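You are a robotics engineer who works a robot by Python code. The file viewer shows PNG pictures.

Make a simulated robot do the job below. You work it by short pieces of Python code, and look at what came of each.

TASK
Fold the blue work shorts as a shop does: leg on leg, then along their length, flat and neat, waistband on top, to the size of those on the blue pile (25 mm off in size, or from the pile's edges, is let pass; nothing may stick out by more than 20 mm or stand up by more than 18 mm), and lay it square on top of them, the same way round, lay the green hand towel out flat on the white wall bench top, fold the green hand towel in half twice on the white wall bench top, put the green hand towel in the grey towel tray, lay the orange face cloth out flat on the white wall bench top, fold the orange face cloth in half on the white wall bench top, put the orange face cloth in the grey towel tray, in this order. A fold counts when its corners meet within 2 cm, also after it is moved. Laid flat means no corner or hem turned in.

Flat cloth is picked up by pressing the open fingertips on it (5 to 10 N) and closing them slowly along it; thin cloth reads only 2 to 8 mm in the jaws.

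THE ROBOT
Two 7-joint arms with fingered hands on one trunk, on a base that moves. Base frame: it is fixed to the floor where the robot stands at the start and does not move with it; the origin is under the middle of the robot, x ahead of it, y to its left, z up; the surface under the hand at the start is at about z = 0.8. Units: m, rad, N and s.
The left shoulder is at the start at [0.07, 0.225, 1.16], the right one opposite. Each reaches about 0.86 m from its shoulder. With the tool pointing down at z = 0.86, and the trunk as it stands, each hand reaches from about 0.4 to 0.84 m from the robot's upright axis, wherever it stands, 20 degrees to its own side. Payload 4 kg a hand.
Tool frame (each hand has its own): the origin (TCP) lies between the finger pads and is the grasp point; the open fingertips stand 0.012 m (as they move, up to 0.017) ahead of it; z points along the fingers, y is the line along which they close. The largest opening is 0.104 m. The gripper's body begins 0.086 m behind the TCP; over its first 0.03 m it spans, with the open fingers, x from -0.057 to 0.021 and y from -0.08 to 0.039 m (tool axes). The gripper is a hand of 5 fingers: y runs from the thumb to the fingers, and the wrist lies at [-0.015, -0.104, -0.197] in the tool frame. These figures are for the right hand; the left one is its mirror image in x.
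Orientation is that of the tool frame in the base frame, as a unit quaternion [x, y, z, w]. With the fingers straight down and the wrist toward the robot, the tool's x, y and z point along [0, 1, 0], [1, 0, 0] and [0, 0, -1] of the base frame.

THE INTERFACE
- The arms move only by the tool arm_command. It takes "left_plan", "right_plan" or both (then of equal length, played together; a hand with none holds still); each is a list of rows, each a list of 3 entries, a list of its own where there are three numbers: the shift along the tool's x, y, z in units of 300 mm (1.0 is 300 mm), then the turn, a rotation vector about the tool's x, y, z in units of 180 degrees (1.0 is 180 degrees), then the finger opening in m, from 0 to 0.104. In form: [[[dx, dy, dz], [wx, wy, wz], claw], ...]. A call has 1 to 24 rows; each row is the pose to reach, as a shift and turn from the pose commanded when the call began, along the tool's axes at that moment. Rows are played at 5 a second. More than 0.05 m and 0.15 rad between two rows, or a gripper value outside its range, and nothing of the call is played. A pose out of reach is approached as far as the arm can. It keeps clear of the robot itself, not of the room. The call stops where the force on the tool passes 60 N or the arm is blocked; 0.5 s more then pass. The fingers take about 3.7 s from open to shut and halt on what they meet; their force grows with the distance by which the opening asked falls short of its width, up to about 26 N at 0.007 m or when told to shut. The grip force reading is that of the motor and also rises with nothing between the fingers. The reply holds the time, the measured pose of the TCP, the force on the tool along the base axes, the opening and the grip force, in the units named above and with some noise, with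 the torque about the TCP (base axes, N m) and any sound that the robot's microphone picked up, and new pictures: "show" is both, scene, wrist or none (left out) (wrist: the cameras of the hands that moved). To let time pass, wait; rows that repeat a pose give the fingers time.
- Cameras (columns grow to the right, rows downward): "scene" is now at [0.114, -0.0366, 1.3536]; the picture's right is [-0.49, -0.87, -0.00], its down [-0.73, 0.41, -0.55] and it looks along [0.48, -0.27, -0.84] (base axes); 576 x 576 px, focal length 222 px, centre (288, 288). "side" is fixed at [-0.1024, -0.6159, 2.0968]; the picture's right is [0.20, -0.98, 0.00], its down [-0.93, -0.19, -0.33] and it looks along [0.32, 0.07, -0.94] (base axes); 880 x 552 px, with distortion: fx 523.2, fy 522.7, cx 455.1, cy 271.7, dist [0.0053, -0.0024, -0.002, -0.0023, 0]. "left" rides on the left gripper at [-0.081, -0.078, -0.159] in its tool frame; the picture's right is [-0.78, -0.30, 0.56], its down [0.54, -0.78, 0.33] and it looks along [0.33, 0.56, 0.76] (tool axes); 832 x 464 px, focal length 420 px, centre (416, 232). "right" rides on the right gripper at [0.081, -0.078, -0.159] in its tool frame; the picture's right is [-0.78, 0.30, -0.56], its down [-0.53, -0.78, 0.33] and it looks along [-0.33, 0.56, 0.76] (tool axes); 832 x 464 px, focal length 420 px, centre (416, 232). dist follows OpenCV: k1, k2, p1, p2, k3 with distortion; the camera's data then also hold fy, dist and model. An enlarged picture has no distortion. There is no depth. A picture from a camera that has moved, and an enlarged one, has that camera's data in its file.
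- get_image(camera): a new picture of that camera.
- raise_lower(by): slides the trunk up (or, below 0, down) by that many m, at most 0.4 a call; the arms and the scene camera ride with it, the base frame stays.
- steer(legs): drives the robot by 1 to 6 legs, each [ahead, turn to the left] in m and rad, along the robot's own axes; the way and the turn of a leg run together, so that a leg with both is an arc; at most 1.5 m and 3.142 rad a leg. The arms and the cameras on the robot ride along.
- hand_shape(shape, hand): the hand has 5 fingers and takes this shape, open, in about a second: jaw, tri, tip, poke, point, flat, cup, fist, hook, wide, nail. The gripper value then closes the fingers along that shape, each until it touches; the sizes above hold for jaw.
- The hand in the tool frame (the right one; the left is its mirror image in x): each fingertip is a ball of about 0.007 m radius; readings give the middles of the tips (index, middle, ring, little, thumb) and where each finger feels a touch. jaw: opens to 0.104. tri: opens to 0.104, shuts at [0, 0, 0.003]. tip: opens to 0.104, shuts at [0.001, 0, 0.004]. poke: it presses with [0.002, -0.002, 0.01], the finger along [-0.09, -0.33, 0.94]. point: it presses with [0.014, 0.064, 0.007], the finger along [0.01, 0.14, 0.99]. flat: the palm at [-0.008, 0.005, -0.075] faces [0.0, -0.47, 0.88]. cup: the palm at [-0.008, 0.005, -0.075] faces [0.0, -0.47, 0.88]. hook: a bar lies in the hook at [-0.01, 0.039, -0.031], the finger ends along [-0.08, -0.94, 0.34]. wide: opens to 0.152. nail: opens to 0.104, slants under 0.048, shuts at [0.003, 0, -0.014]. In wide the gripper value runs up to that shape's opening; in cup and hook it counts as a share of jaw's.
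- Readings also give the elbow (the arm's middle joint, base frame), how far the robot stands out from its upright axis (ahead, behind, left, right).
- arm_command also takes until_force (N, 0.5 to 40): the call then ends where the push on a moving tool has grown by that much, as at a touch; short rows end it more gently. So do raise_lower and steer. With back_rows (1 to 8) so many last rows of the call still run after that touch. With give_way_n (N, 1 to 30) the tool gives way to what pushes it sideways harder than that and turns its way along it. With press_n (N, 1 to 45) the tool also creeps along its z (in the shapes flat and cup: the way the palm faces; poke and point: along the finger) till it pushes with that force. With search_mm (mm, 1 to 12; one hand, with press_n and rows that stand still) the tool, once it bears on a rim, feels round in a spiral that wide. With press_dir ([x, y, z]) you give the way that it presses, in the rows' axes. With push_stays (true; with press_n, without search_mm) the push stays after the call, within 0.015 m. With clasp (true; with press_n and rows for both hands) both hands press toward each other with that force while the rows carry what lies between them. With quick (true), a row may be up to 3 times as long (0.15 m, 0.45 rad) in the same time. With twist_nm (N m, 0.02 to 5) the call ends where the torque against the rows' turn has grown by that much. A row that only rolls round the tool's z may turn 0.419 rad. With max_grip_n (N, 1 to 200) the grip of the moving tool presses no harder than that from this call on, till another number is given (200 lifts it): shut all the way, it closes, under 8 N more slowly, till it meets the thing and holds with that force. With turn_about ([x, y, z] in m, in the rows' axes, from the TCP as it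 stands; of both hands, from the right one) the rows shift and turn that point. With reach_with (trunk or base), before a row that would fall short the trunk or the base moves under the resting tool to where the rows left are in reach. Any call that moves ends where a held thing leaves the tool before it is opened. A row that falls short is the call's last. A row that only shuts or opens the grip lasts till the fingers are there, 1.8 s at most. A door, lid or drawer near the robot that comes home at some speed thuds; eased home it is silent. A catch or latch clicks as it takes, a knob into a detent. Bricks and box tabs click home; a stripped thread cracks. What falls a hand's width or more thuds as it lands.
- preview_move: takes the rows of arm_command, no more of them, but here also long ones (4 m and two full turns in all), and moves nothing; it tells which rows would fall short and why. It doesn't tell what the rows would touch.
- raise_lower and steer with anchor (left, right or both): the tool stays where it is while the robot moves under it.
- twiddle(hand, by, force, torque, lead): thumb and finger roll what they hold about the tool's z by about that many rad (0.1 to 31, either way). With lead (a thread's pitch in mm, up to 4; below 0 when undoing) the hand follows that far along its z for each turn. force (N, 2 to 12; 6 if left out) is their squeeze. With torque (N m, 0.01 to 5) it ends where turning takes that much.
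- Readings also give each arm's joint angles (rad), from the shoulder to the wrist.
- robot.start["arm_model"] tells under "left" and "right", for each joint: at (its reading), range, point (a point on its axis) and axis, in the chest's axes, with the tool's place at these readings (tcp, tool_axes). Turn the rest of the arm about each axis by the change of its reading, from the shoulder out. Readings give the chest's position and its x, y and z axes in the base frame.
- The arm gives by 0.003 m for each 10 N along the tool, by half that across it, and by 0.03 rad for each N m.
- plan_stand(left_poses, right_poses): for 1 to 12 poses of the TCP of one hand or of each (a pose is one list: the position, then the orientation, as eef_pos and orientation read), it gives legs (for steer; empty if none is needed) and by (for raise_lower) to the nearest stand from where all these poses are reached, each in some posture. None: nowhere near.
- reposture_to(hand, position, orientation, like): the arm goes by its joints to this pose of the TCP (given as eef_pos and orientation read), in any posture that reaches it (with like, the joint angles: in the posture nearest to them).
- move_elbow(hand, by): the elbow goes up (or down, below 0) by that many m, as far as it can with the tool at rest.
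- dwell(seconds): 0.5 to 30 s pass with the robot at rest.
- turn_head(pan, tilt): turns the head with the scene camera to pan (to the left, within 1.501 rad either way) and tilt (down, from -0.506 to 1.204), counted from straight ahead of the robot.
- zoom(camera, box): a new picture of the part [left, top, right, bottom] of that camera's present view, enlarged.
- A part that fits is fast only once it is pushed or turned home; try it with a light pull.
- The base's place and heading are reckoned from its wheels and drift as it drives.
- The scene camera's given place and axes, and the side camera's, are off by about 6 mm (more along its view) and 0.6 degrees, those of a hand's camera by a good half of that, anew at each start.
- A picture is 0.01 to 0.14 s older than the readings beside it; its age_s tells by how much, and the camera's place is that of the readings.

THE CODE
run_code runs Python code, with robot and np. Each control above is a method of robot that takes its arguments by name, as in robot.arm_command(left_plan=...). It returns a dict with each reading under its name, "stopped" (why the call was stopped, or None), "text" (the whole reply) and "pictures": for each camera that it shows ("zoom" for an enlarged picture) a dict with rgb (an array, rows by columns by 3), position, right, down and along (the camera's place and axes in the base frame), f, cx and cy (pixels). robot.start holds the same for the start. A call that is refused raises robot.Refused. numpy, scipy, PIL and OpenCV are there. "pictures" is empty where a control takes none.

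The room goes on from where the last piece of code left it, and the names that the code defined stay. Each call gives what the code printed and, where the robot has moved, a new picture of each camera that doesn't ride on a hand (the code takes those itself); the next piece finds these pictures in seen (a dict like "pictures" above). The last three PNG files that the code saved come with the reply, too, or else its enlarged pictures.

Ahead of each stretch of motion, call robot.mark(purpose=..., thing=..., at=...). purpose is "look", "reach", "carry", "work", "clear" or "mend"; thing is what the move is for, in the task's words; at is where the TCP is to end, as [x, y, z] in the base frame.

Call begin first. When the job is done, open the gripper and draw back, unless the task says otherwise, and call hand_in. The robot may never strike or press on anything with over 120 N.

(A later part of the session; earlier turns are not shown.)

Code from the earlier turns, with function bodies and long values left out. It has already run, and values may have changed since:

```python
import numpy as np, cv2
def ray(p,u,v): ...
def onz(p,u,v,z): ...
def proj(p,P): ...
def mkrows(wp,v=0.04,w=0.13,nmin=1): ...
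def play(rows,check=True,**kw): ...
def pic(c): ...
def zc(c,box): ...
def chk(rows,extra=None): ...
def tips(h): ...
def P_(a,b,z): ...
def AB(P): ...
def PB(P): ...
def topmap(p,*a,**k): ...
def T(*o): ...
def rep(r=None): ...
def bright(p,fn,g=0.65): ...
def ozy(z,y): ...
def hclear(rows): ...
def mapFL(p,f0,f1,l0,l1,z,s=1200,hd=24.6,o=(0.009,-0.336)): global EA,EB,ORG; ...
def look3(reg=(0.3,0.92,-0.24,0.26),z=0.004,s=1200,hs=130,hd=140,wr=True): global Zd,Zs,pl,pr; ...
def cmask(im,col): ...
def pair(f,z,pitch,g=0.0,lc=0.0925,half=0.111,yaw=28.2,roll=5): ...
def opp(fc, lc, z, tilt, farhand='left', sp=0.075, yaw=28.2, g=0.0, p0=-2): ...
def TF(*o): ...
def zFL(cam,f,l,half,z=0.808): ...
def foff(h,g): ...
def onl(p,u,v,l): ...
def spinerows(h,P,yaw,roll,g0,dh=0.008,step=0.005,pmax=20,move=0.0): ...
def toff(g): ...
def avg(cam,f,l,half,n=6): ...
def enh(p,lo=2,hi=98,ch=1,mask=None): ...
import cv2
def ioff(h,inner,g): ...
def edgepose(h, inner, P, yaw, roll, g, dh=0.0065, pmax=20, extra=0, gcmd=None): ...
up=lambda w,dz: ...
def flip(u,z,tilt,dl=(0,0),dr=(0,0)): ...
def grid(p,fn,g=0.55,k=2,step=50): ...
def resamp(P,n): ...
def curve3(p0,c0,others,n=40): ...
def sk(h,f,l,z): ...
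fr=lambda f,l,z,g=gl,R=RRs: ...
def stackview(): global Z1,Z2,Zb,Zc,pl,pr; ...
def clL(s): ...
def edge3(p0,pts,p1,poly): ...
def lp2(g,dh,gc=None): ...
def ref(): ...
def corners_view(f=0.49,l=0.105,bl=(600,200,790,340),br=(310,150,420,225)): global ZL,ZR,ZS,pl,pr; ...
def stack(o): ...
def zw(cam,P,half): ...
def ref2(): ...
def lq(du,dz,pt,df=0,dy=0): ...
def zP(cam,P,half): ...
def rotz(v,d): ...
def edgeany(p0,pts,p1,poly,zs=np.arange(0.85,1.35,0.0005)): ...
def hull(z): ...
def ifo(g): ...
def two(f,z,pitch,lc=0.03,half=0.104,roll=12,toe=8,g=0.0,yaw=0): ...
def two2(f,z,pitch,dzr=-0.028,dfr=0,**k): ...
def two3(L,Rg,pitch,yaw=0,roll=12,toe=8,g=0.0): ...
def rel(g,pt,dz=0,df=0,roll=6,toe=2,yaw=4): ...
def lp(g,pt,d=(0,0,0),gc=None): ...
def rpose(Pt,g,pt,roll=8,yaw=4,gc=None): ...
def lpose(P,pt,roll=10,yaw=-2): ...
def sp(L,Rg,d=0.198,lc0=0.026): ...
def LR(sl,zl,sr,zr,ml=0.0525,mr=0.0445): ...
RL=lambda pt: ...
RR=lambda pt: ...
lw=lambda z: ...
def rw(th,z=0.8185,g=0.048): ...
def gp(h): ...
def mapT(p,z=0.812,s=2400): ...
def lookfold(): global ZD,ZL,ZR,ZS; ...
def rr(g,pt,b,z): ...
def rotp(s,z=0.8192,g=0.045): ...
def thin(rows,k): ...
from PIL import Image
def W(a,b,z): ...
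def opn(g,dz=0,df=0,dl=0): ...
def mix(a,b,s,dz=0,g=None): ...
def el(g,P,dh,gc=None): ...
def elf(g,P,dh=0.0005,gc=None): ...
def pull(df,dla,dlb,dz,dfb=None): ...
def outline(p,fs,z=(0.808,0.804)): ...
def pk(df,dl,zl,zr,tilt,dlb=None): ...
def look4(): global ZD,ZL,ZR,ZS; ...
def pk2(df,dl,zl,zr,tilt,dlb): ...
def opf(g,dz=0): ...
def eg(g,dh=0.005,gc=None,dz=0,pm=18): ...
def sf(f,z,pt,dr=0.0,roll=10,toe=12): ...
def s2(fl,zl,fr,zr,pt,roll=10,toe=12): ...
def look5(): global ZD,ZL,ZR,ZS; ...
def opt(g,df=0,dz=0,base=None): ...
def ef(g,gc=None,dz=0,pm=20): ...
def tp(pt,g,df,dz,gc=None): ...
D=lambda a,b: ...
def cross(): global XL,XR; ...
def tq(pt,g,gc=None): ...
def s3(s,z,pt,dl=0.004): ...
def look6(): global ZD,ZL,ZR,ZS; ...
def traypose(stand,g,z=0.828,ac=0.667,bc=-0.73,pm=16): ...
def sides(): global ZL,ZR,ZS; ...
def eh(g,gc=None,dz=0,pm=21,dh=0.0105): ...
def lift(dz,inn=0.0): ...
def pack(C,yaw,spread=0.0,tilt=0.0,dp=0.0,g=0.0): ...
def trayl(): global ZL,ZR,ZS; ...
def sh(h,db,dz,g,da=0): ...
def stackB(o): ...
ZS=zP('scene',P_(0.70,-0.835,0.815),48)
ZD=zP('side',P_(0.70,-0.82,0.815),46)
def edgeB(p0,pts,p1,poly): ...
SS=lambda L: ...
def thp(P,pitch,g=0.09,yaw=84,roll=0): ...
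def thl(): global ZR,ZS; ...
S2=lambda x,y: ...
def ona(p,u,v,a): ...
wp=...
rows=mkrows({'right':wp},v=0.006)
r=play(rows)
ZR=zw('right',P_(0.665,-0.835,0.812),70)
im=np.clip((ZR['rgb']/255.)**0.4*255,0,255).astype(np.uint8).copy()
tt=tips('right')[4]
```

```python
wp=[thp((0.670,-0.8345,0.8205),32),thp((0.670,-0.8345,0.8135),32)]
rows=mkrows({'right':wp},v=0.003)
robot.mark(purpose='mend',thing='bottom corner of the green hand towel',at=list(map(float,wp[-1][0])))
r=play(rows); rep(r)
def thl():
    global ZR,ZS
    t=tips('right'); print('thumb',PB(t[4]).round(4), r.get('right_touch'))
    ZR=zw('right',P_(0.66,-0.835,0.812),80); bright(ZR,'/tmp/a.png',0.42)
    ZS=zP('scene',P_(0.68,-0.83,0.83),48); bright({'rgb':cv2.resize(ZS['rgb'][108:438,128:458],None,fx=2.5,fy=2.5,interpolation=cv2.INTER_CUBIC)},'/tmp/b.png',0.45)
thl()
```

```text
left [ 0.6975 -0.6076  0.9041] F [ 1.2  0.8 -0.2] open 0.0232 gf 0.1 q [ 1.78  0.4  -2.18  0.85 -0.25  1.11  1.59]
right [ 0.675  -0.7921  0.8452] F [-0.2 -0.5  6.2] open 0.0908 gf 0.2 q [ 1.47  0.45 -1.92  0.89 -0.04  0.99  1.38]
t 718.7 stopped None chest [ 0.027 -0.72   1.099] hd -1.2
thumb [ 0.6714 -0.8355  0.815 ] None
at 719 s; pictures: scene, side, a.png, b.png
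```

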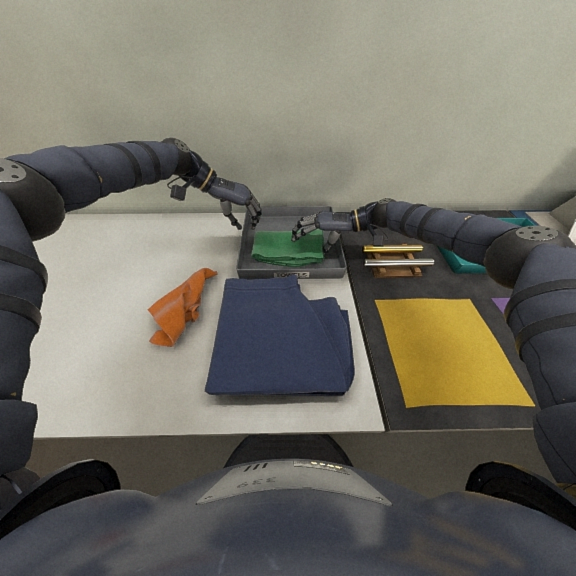

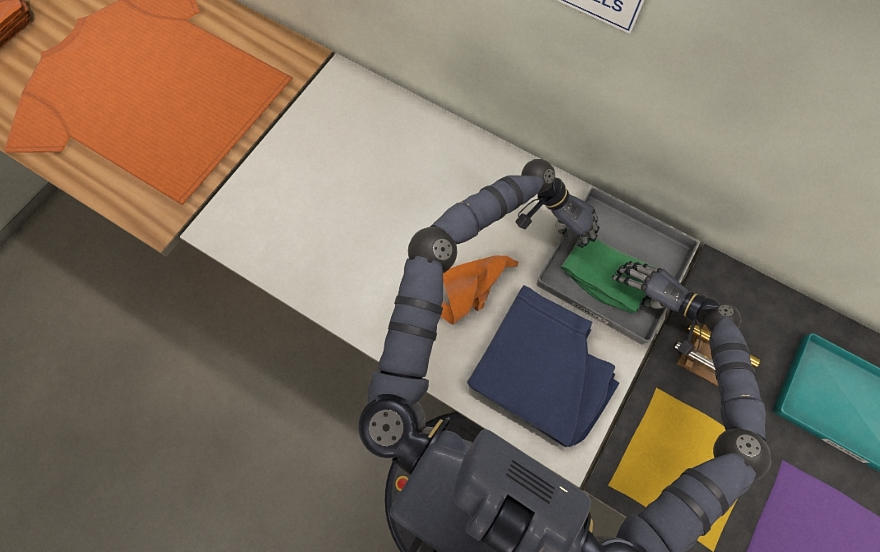

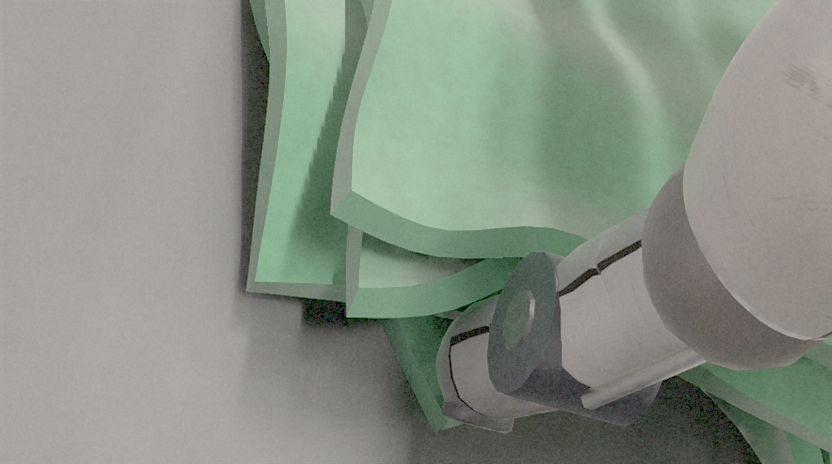

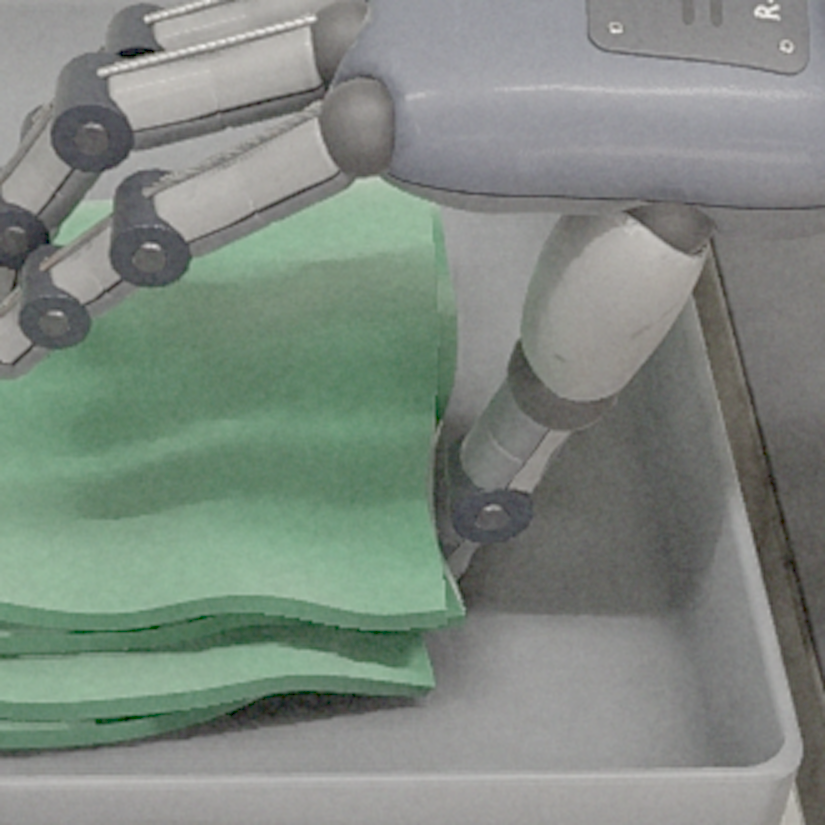

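```python
wp=[thp((0.664,-0.837,0.8142),32),thp((0.645,-0.8405,0.8142),32)]
rows=mkrows({'right':wp},v=0.004)
robot.mark(purpose='mend',thing='bottom corner of the green hand towel',at=list(map(float,wp[-1][0])))
r=play(rows); rep(r); thl()
```

```text
left [ 0.6979 -0.6074  0.9036] F [ 1.   0.6 -0.2] open 0.0232 gf 0.2 q [ 1.78  0.4  -2.18  0.85 -0.25  1.11  1.59]
right [ 0.6508 -0.7974  0.8448] F [3.7 0.6 4. ] open 0.0889 gf 0.0 q [ 1.49  0.54 -1.92  1.06 -0.05  0.91  1.37]
t 720.5 stopped None chest [ 0.028 -0.72   1.099] hd -1.2
thumb [ 0.6466 -0.8406  0.8139] None
at 721 s; pictures: scene, side, a.png, b.png
```

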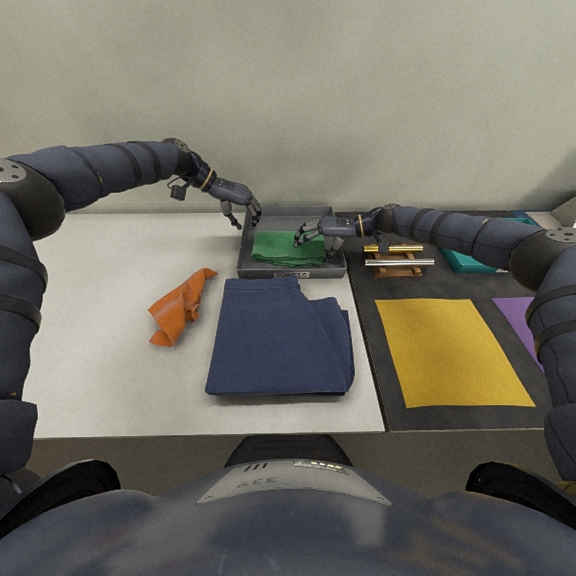

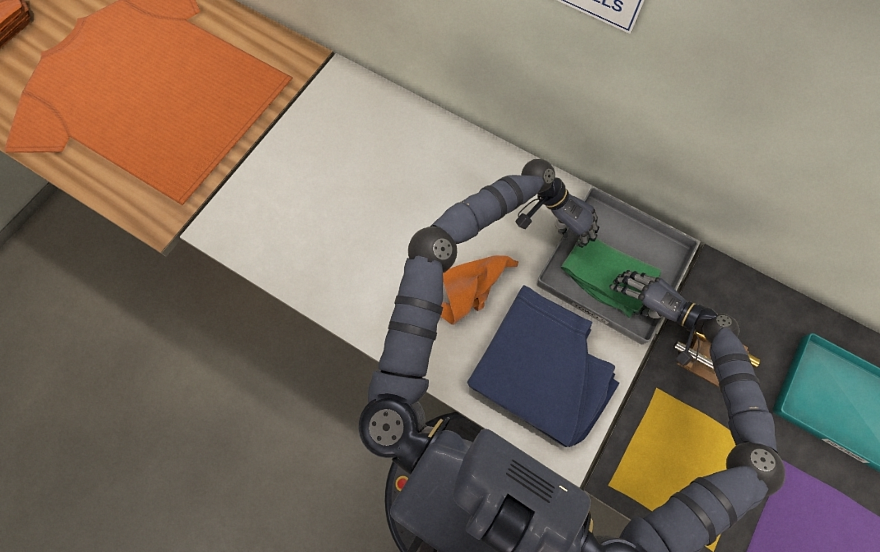

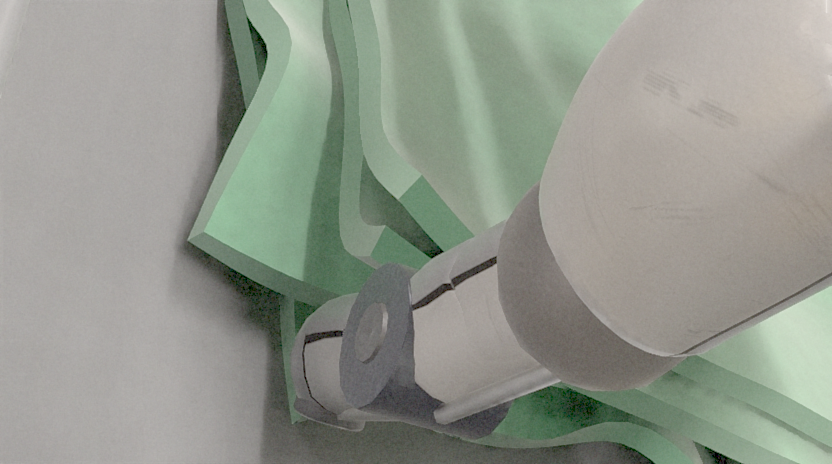

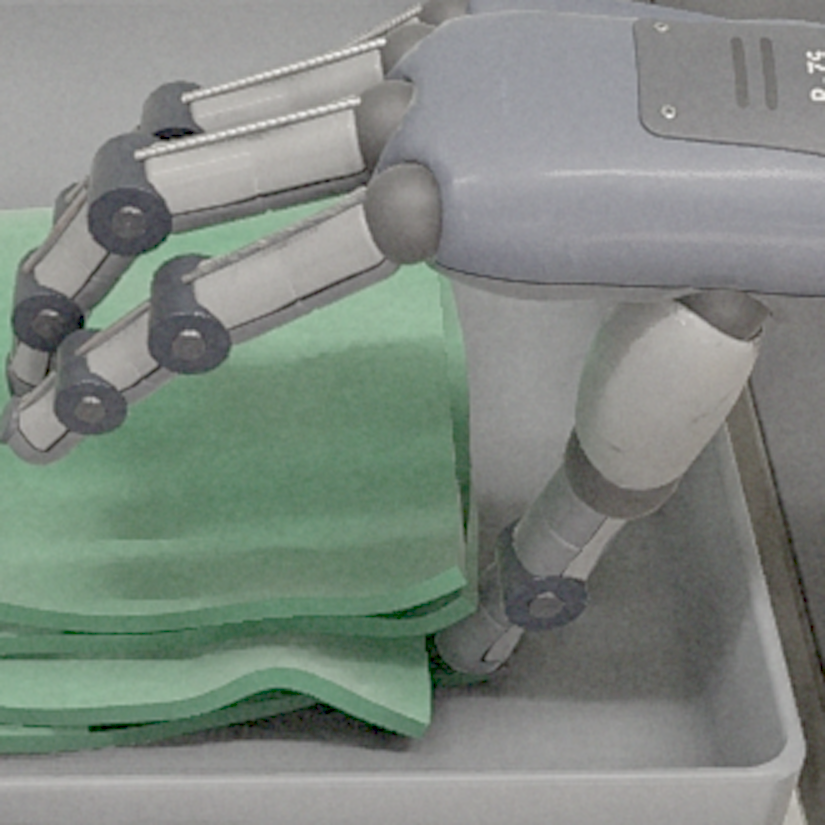

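```python
print('Ai');T((ZR,193,239),(ZS,*S2(428,728)))
print('Bi');T((ZR,373,243),(ZS,*S2(473,600)))
print('Bo');T((ZR,410,187),(ZS,*S2(463,579)))
print('Ao',PB(onz(ZR,293,421,0.807)).round(4), 'Ai',PB(onz(ZR,193,239,0.807)).round(4),PB(onz(ZR,335,305,0.811)).round(4))
ZR=pic('right'); bright(ZR,'/tmp/a.png',0.5)
Z=zP('side',P_(0.72,-0.735,0.84),80); Image.fromarray(topmap(Z,0.56,0.90,-0.92,-0.55,0.82,2200)).save('/tmp/c.png')
```

```text
Ai
[ 0.6215 -0.8286  0.8111] [0.001 0.001]
Bi
[ 0.6361 -0.8369  0.8319] [0.0007 0.0007]
Bo
[ 0.6355 -0.8338  0.8394] [0.0015 0.0015]
Ao [ 0.6422 -0.8456  0.807 ] Ai [ 0.6248 -0.8242  0.807 ] [ 0.6462 -0.8296  0.811 ]
at 721 s; pictures: a.png, c.png
```

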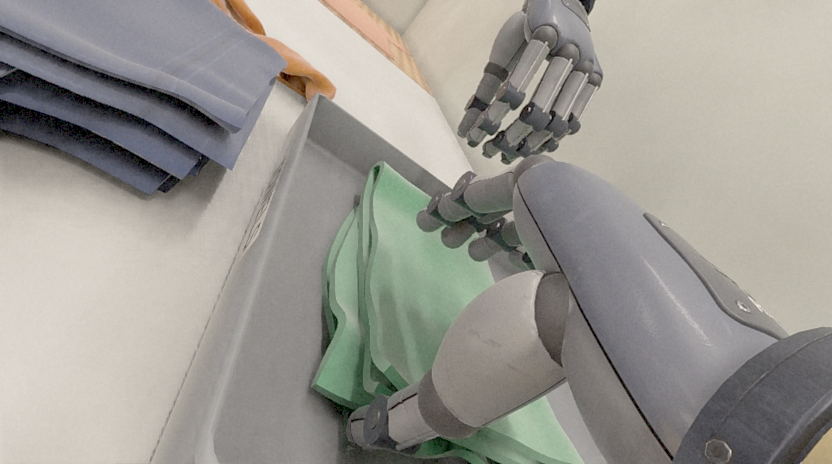

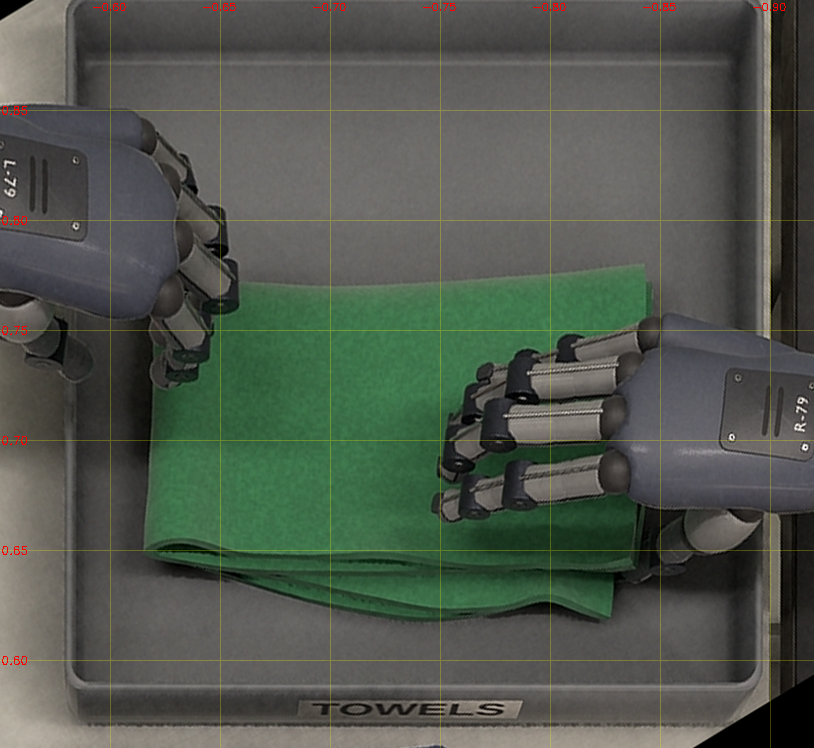

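```python
wp=[thp((0.641,-0.8425,0.8144),32),thp((0.634,-0.8425,0.8144),32)]
rows=mkrows({'right':wp},v=0.004)
robot.mark(purpose='mend',thing='bottom corner of the green hand towel',at=list(map(float,wp[-1][0])))
r=play(rows); rep(r); thl()
Z=zP('side',P_(0.72,-0.735,0.84),80); Image.fromarray(topmap(Z,0.56,0.90,-0.92,-0.55,0.82,2200)).save('/tmp/c.png')
```

```text
left [ 0.698  -0.6075  0.9036] F [ 1.3  0.6 -0.1] open 0.0232 gf 0.0 q [ 1.78  0.4  -2.18  0.85 -0.25  1.11  1.59]
right [ 0.6403 -0.7999  0.8451] F [5.2 0.5 4.6] open 0.0882 gf 0.0 q [ 1.5   0.58 -1.93  1.13 -0.06  0.88  1.37]
t 721.7 stopped None chest [ 0.028 -0.72   1.099] hd -1.2
thumb [ 0.6345 -0.845   0.8151] None
at 722 s; pictures: scene, side, a.png, b.png, c.png
```

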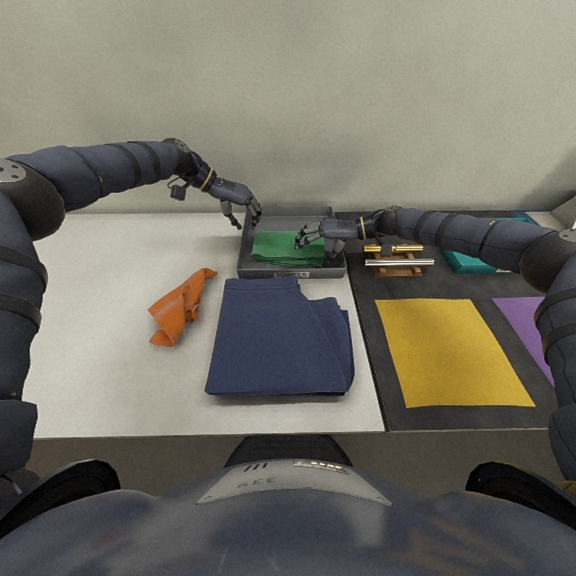

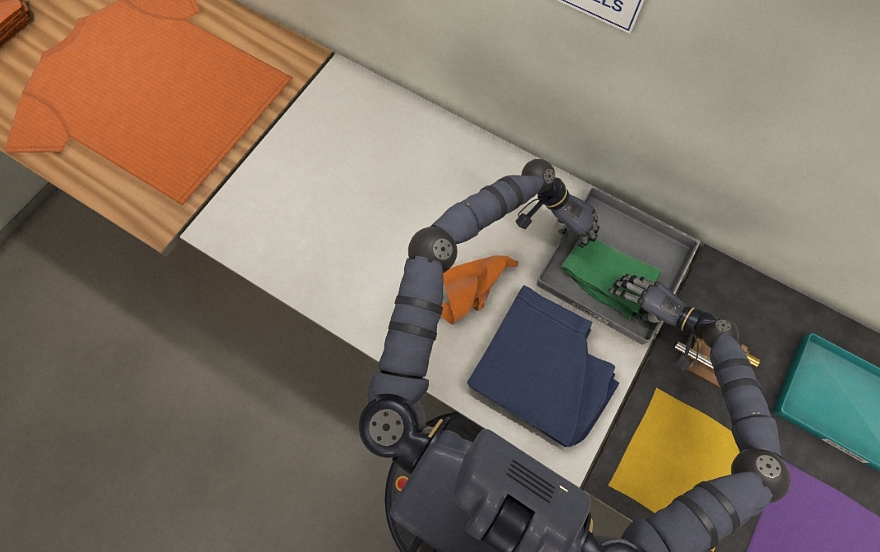

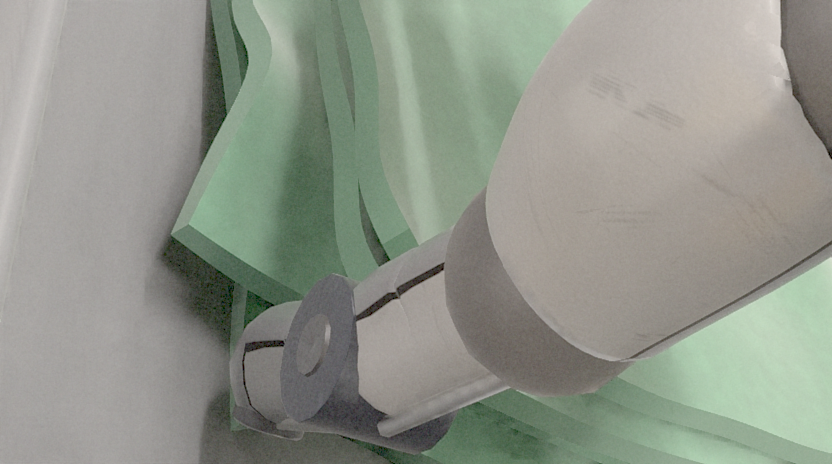

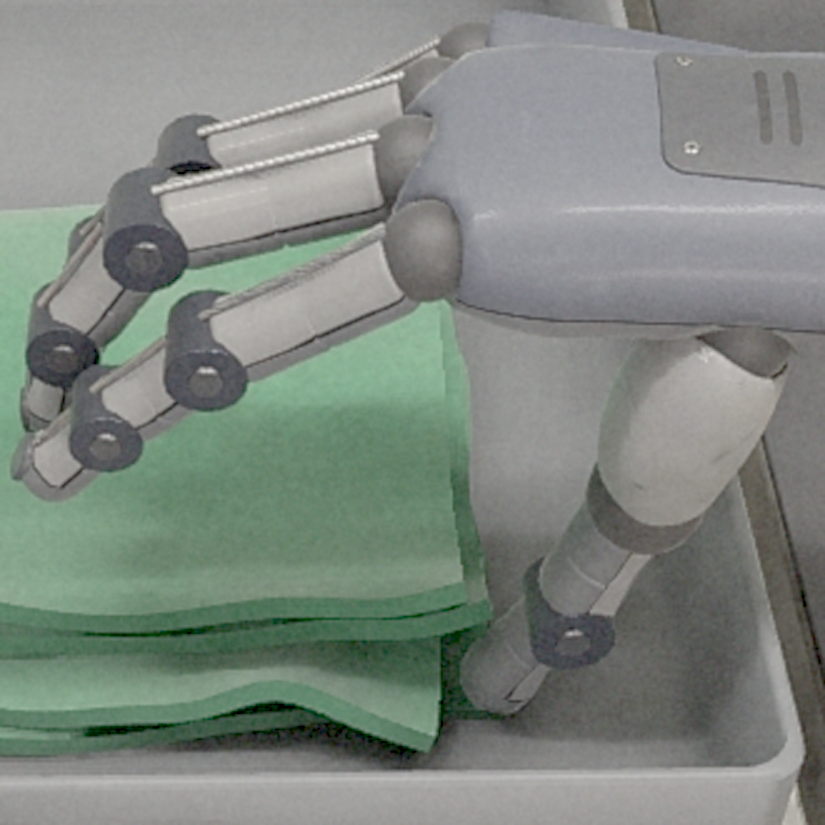

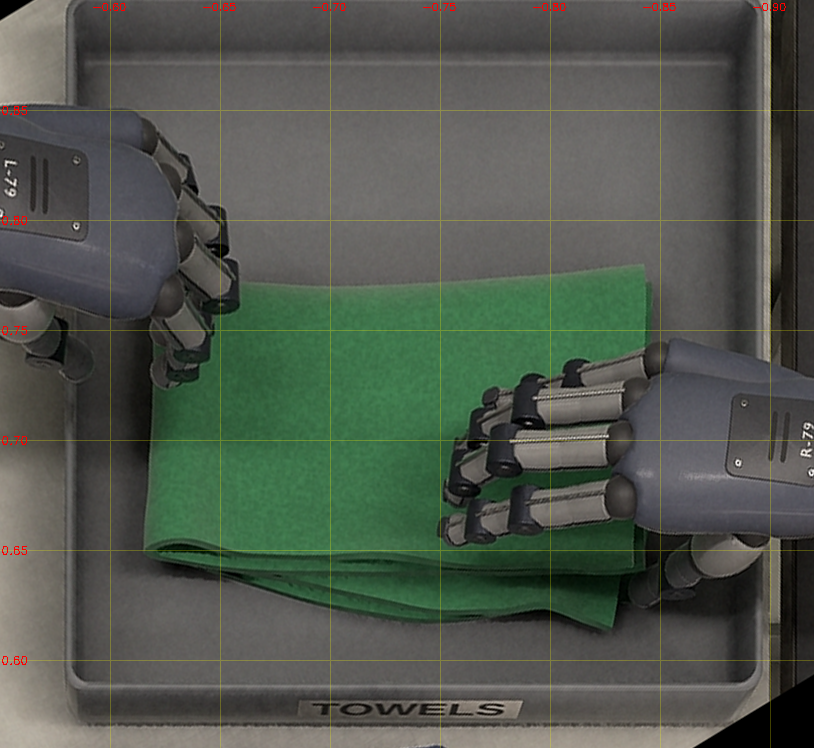

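```python
print('Ai');Ai=T((ZR,176,234),(ZS,*S2(430,744))); print(PB(onz(ZR,176,234,0.807)).round(4),'Ao',PB(onz(ZR,232,430,0.807)).round(4))
wp=[thp((0.633,-0.8435,0.820),32),thp((0.626,-0.840,0.825),32),thp((0.618,-0.828,0.826),32),thp((0.617,-0.8245,0.823),32)]
rows=mkrows({'right':wp},v=0.006); print(len(rows['right']),chk(rows))
robot.mark(purpose='mend',thing='second corner of the green hand towel',at=list(map(float,wp[-1][0])))
r=play(rows); rep(r)
def thl(c=(0.635,-0.835,0.812),side=True):
    global ZR,ZS,ZD
    t=tips('right'); print('thumb',PB(t[4]).round(4))
    ZR=zw('right',P_(*c),80); im=np.clip((ZR['rgb']/255.)**0.42*255,0,255).astype(np.uint8).copy()
    u,v=proj(ZR,np.r_[t[4][:2],0.808]); cv2.circle(im,(int(u),int(v)),3,(255,255,0),-1); Image.fromarray(im).save('/tmp/a.png')
    ZS=zP('scene',P_(0.68,-0.83,0.83),48); bright({'rgb':cv2.resize(ZS['rgb'][108:438,128:458],None,fx=2.5,fy=2.5,interpolation=cv2.INTER_CUBIC)},'/tmp/b.png',0.45)
    if side: ZD=zP('side',P_(0.69,-0.76,0.82),50); Image.fromarray(topmap(ZD,0.58,0.80,-0.89,-0.60,0.815,3000)).save('/tmp/c.png')
thl()
```

```text
Ai
[ 0.6164 -0.8286  0.8119] [0.0011 0.0011]
[ 0.6205 -0.8234  0.807 ] Ao [ 0.631  -0.8495  0.807 ]
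6 every row is in reach
left [ 0.698  -0.6075  0.9037] F [ 1.2  0.7 -0.2] open 0.0232 gf 0.0 q [ 1.78  0.4  -2.18  0.85 -0.25  1.11  1.59]
right [ 0.6221 -0.7818  0.852 ] F [ 0.5 -0.4  1.5] open 0.0901 gf 0.1 q [ 1.52  0.61 -1.93  1.26 -0.07  0.78  1.39]
t 723.4 stopped None chest [ 0.028 -0.72   1.099] hd -1.2
thumb [ 0.6172 -0.8256  0.8212]
at 723 s; pictures: scene, side, a.png, b.png, c.png
```

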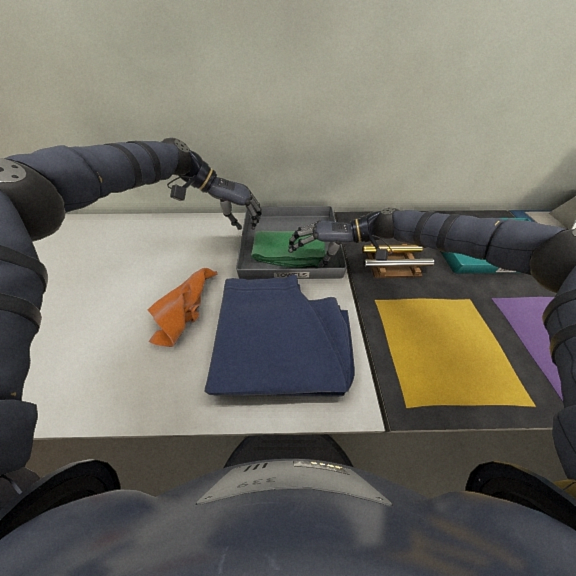

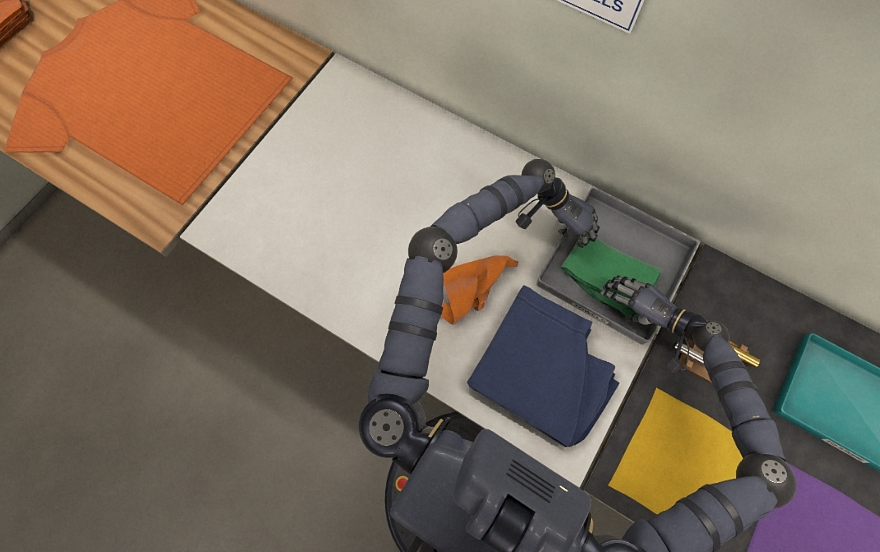

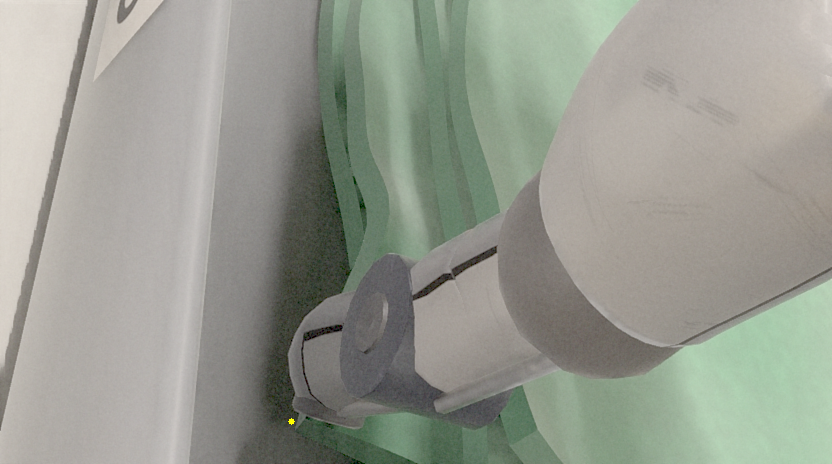

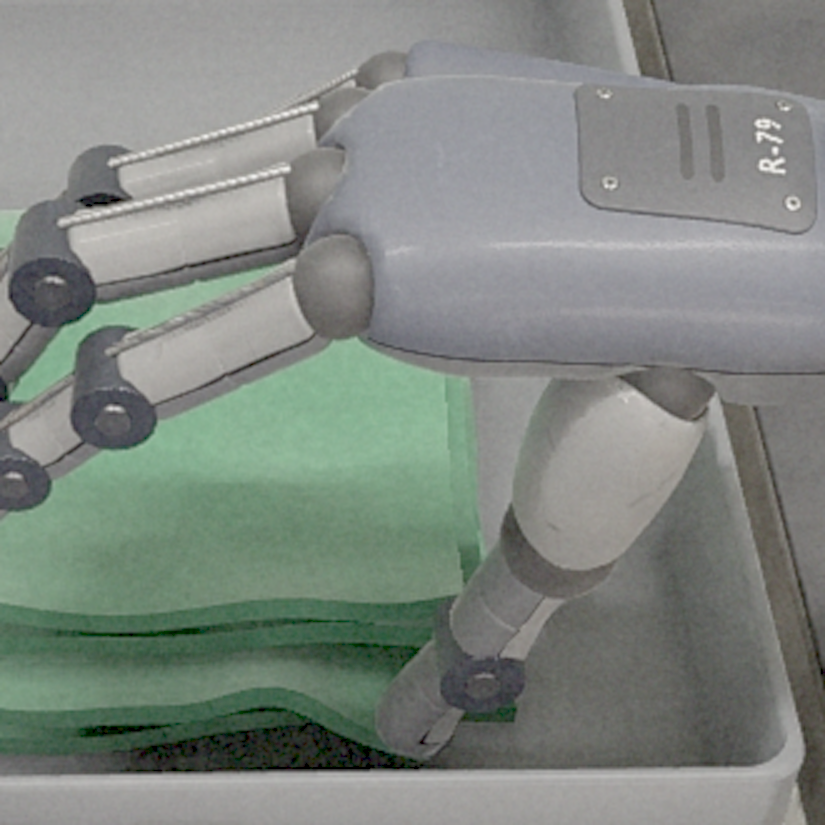

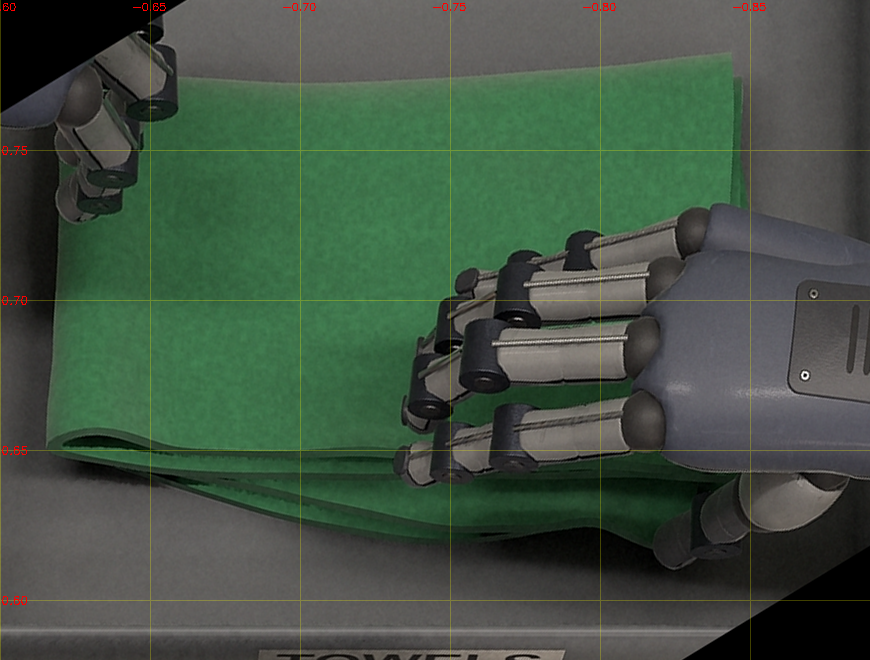

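```python
wp=[thp((0.621,-0.822,0.8225),32),thp((0.6215,-0.822,0.8148),32),thp((0.622,-0.825,0.8146),32),thp((0.627,-0.8335,0.8146),32),thp((0.636,-0.8365,0.8152),32)]
rows=mkrows({'right':wp},v=0.0035); print(len(rows['right']))
robot.mark(purpose='mend',thing='second corner of the green hand towel',at=list(map(float,wp[-1][0])))
r=play(rows); rep(r); thl((0.64,-0.85,0.812))
```

```text
11
left [ 0.6973 -0.6072  0.9041] F [1.1 0.7 0. ] open 0.0232 gf 0.0 q [ 1.78  0.4  -2.18  0.85 -0.25  1.11  1.59]
right [ 0.6398 -0.7925  0.8463] F [-3.9  2.   4.1] open 0.0897 gf 0.0 q [ 1.5   0.57 -1.92  1.13 -0.06  0.87  1.39]
t 726.1 stopped None chest [ 0.027 -0.719  1.099] hd -1.2
thumb [ 0.6338 -0.8367  0.8156]
at 726 s; pictures: scene, side, a.png, b.png, c.png
```

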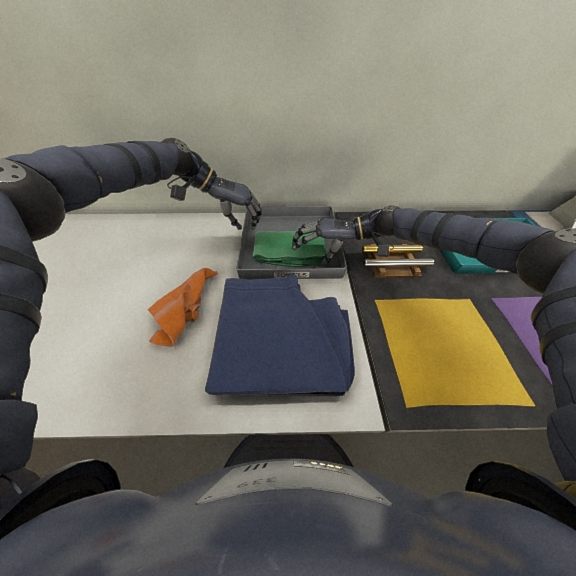

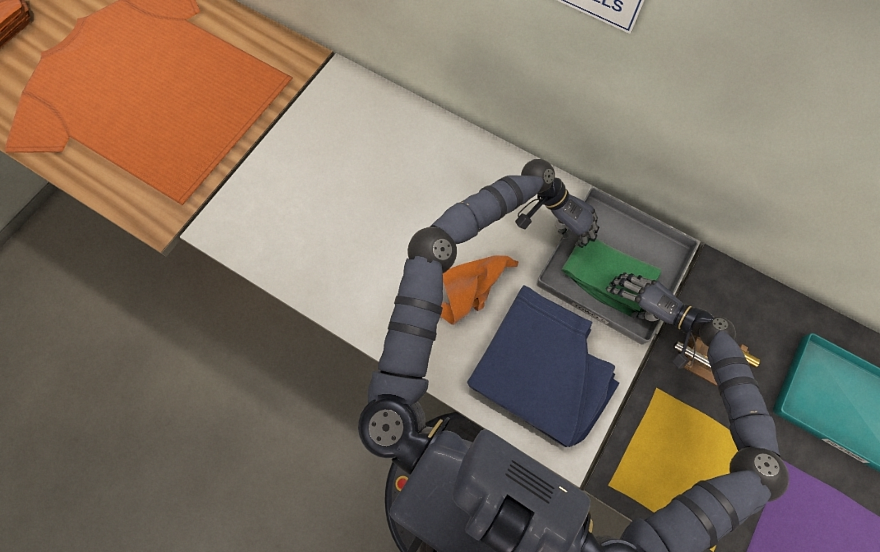

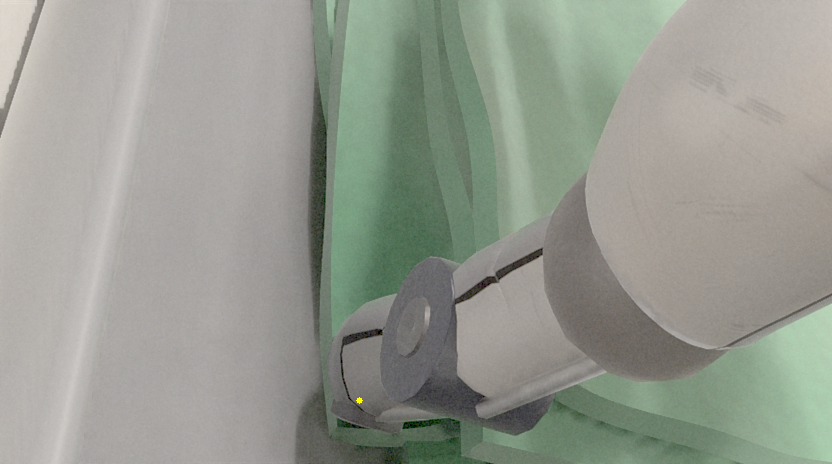

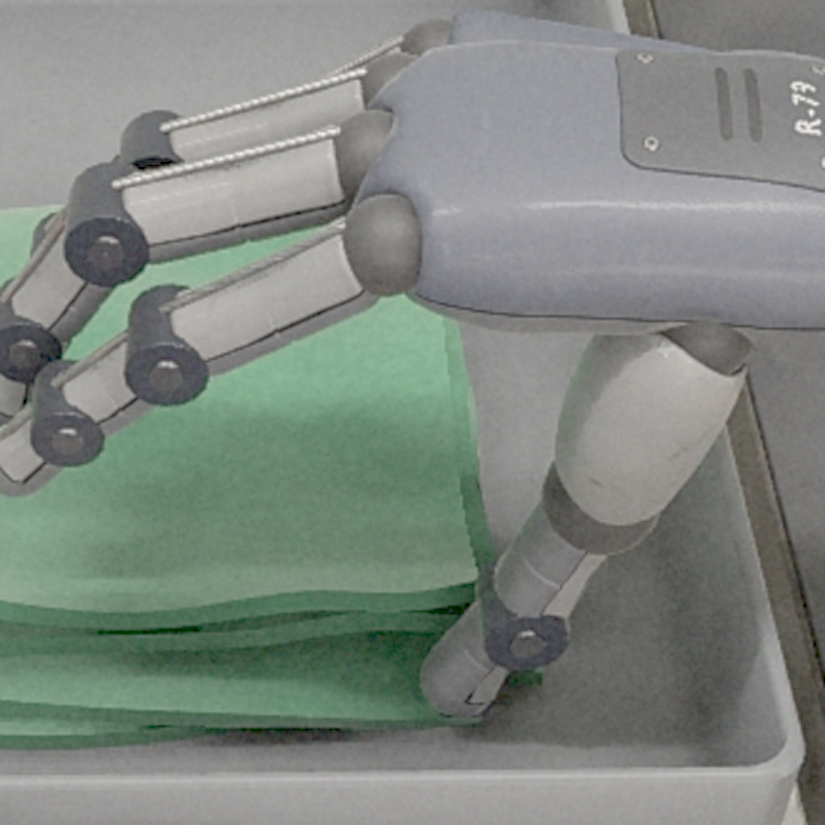

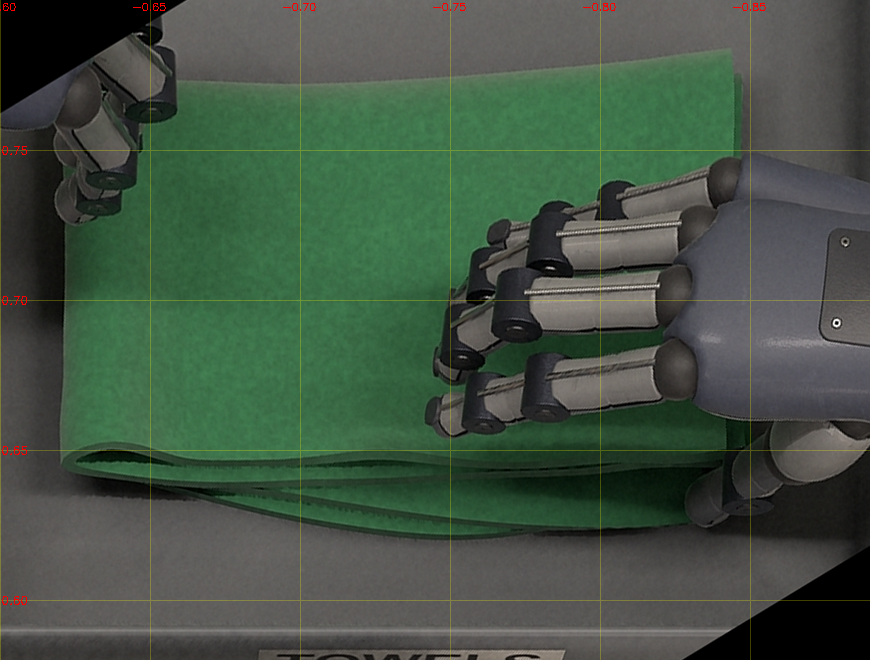

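```python
wp=[thp((0.634,-0.8365,0.820),32),thp((0.627,-0.838,0.826),32),thp((0.620,-0.838,0.830),32)]
rows=mkrows({'right':wp},v=0.006); print(len(rows['right']))
robot.mark(purpose='mend',thing='second corner of the green hand towel',at=list(map(float,wp[-1][0])))
r=play(rows); rep(r); thl((0.64,-0.86,0.812))
ZL=zw('left',P_(0.635,-0.76,0.812),110); bright(ZL,'/tmp/a.png',0.45)
```

```text
4
left [ 0.6981 -0.6075  0.9036] F [ 1.1  0.5 -0.8] open 0.0232 gf 0.0 q [ 1.78  0.4  -2.18  0.85 -0.25  1.11  1.59]
right [ 0.6255 -0.7954  0.8591] F [-0.  -0.4  0.4] open 0.0897 gf 0.1 q [ 1.53  0.63 -1.93  1.24 -0.08  0.82  1.4 ]
t 727.5 stopped None chest [ 0.028 -0.72   1.099] hd -1.2
thumb [ 0.6217 -0.8391  0.8286]
at 727 s; pictures: scene, side, b.png, c.png, a.png
```

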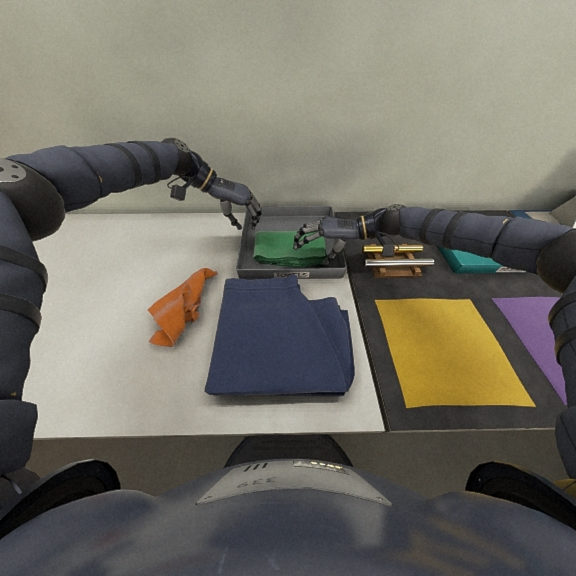

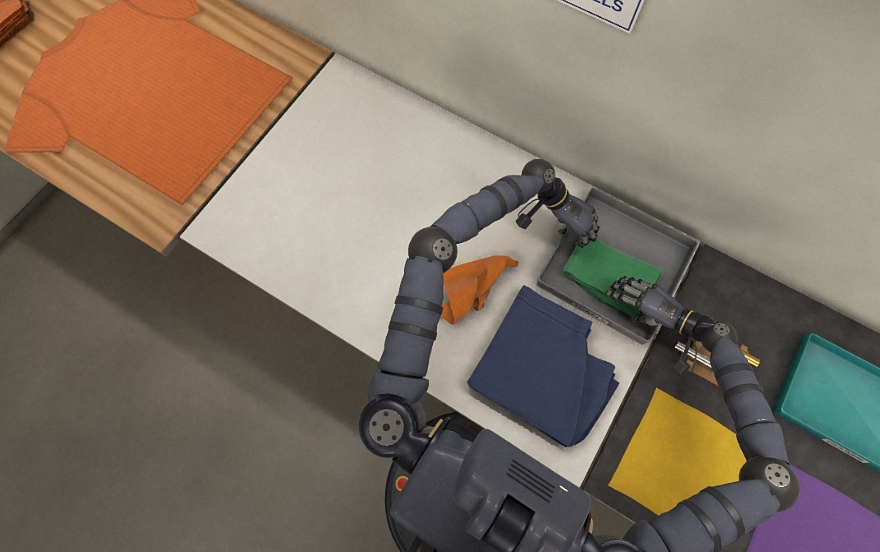

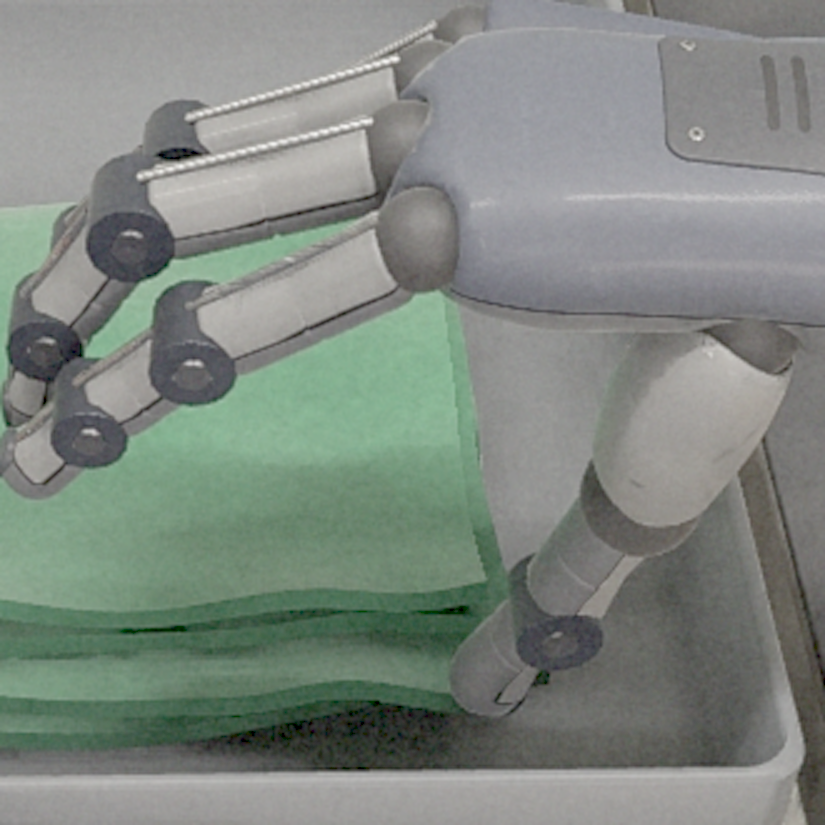

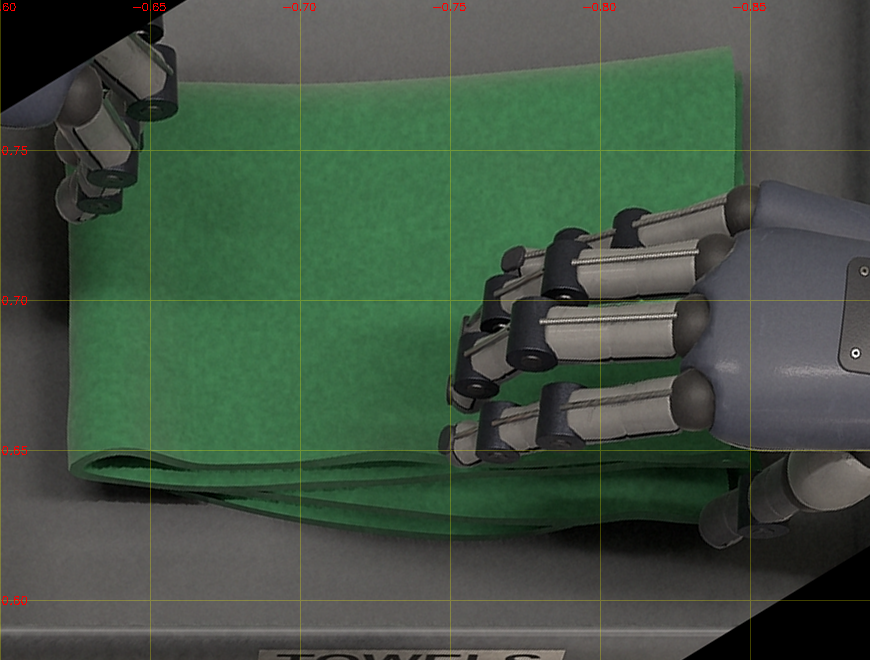

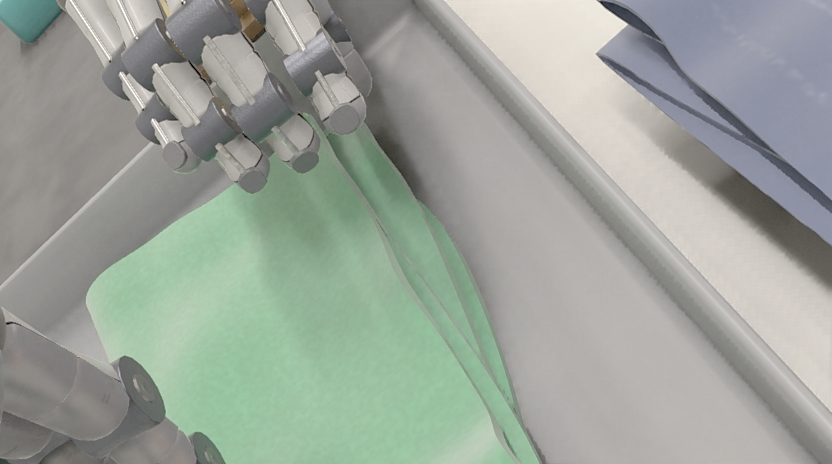

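```python
ZR=zc('right',[330,284,652,464]); bright(ZR,'/tmp/a.png',0.4); Z=pic('right'); bright(Z,'/tmp/b.png',0.5)
for z in (0.807,): print('Ao',PB(onz(ZS,*S2(548,682),z)).round(4))
```

```text
Ao [ 0.6365 -0.8558  0.807 ]
at 727 s; pictures: a.png, b.png
```

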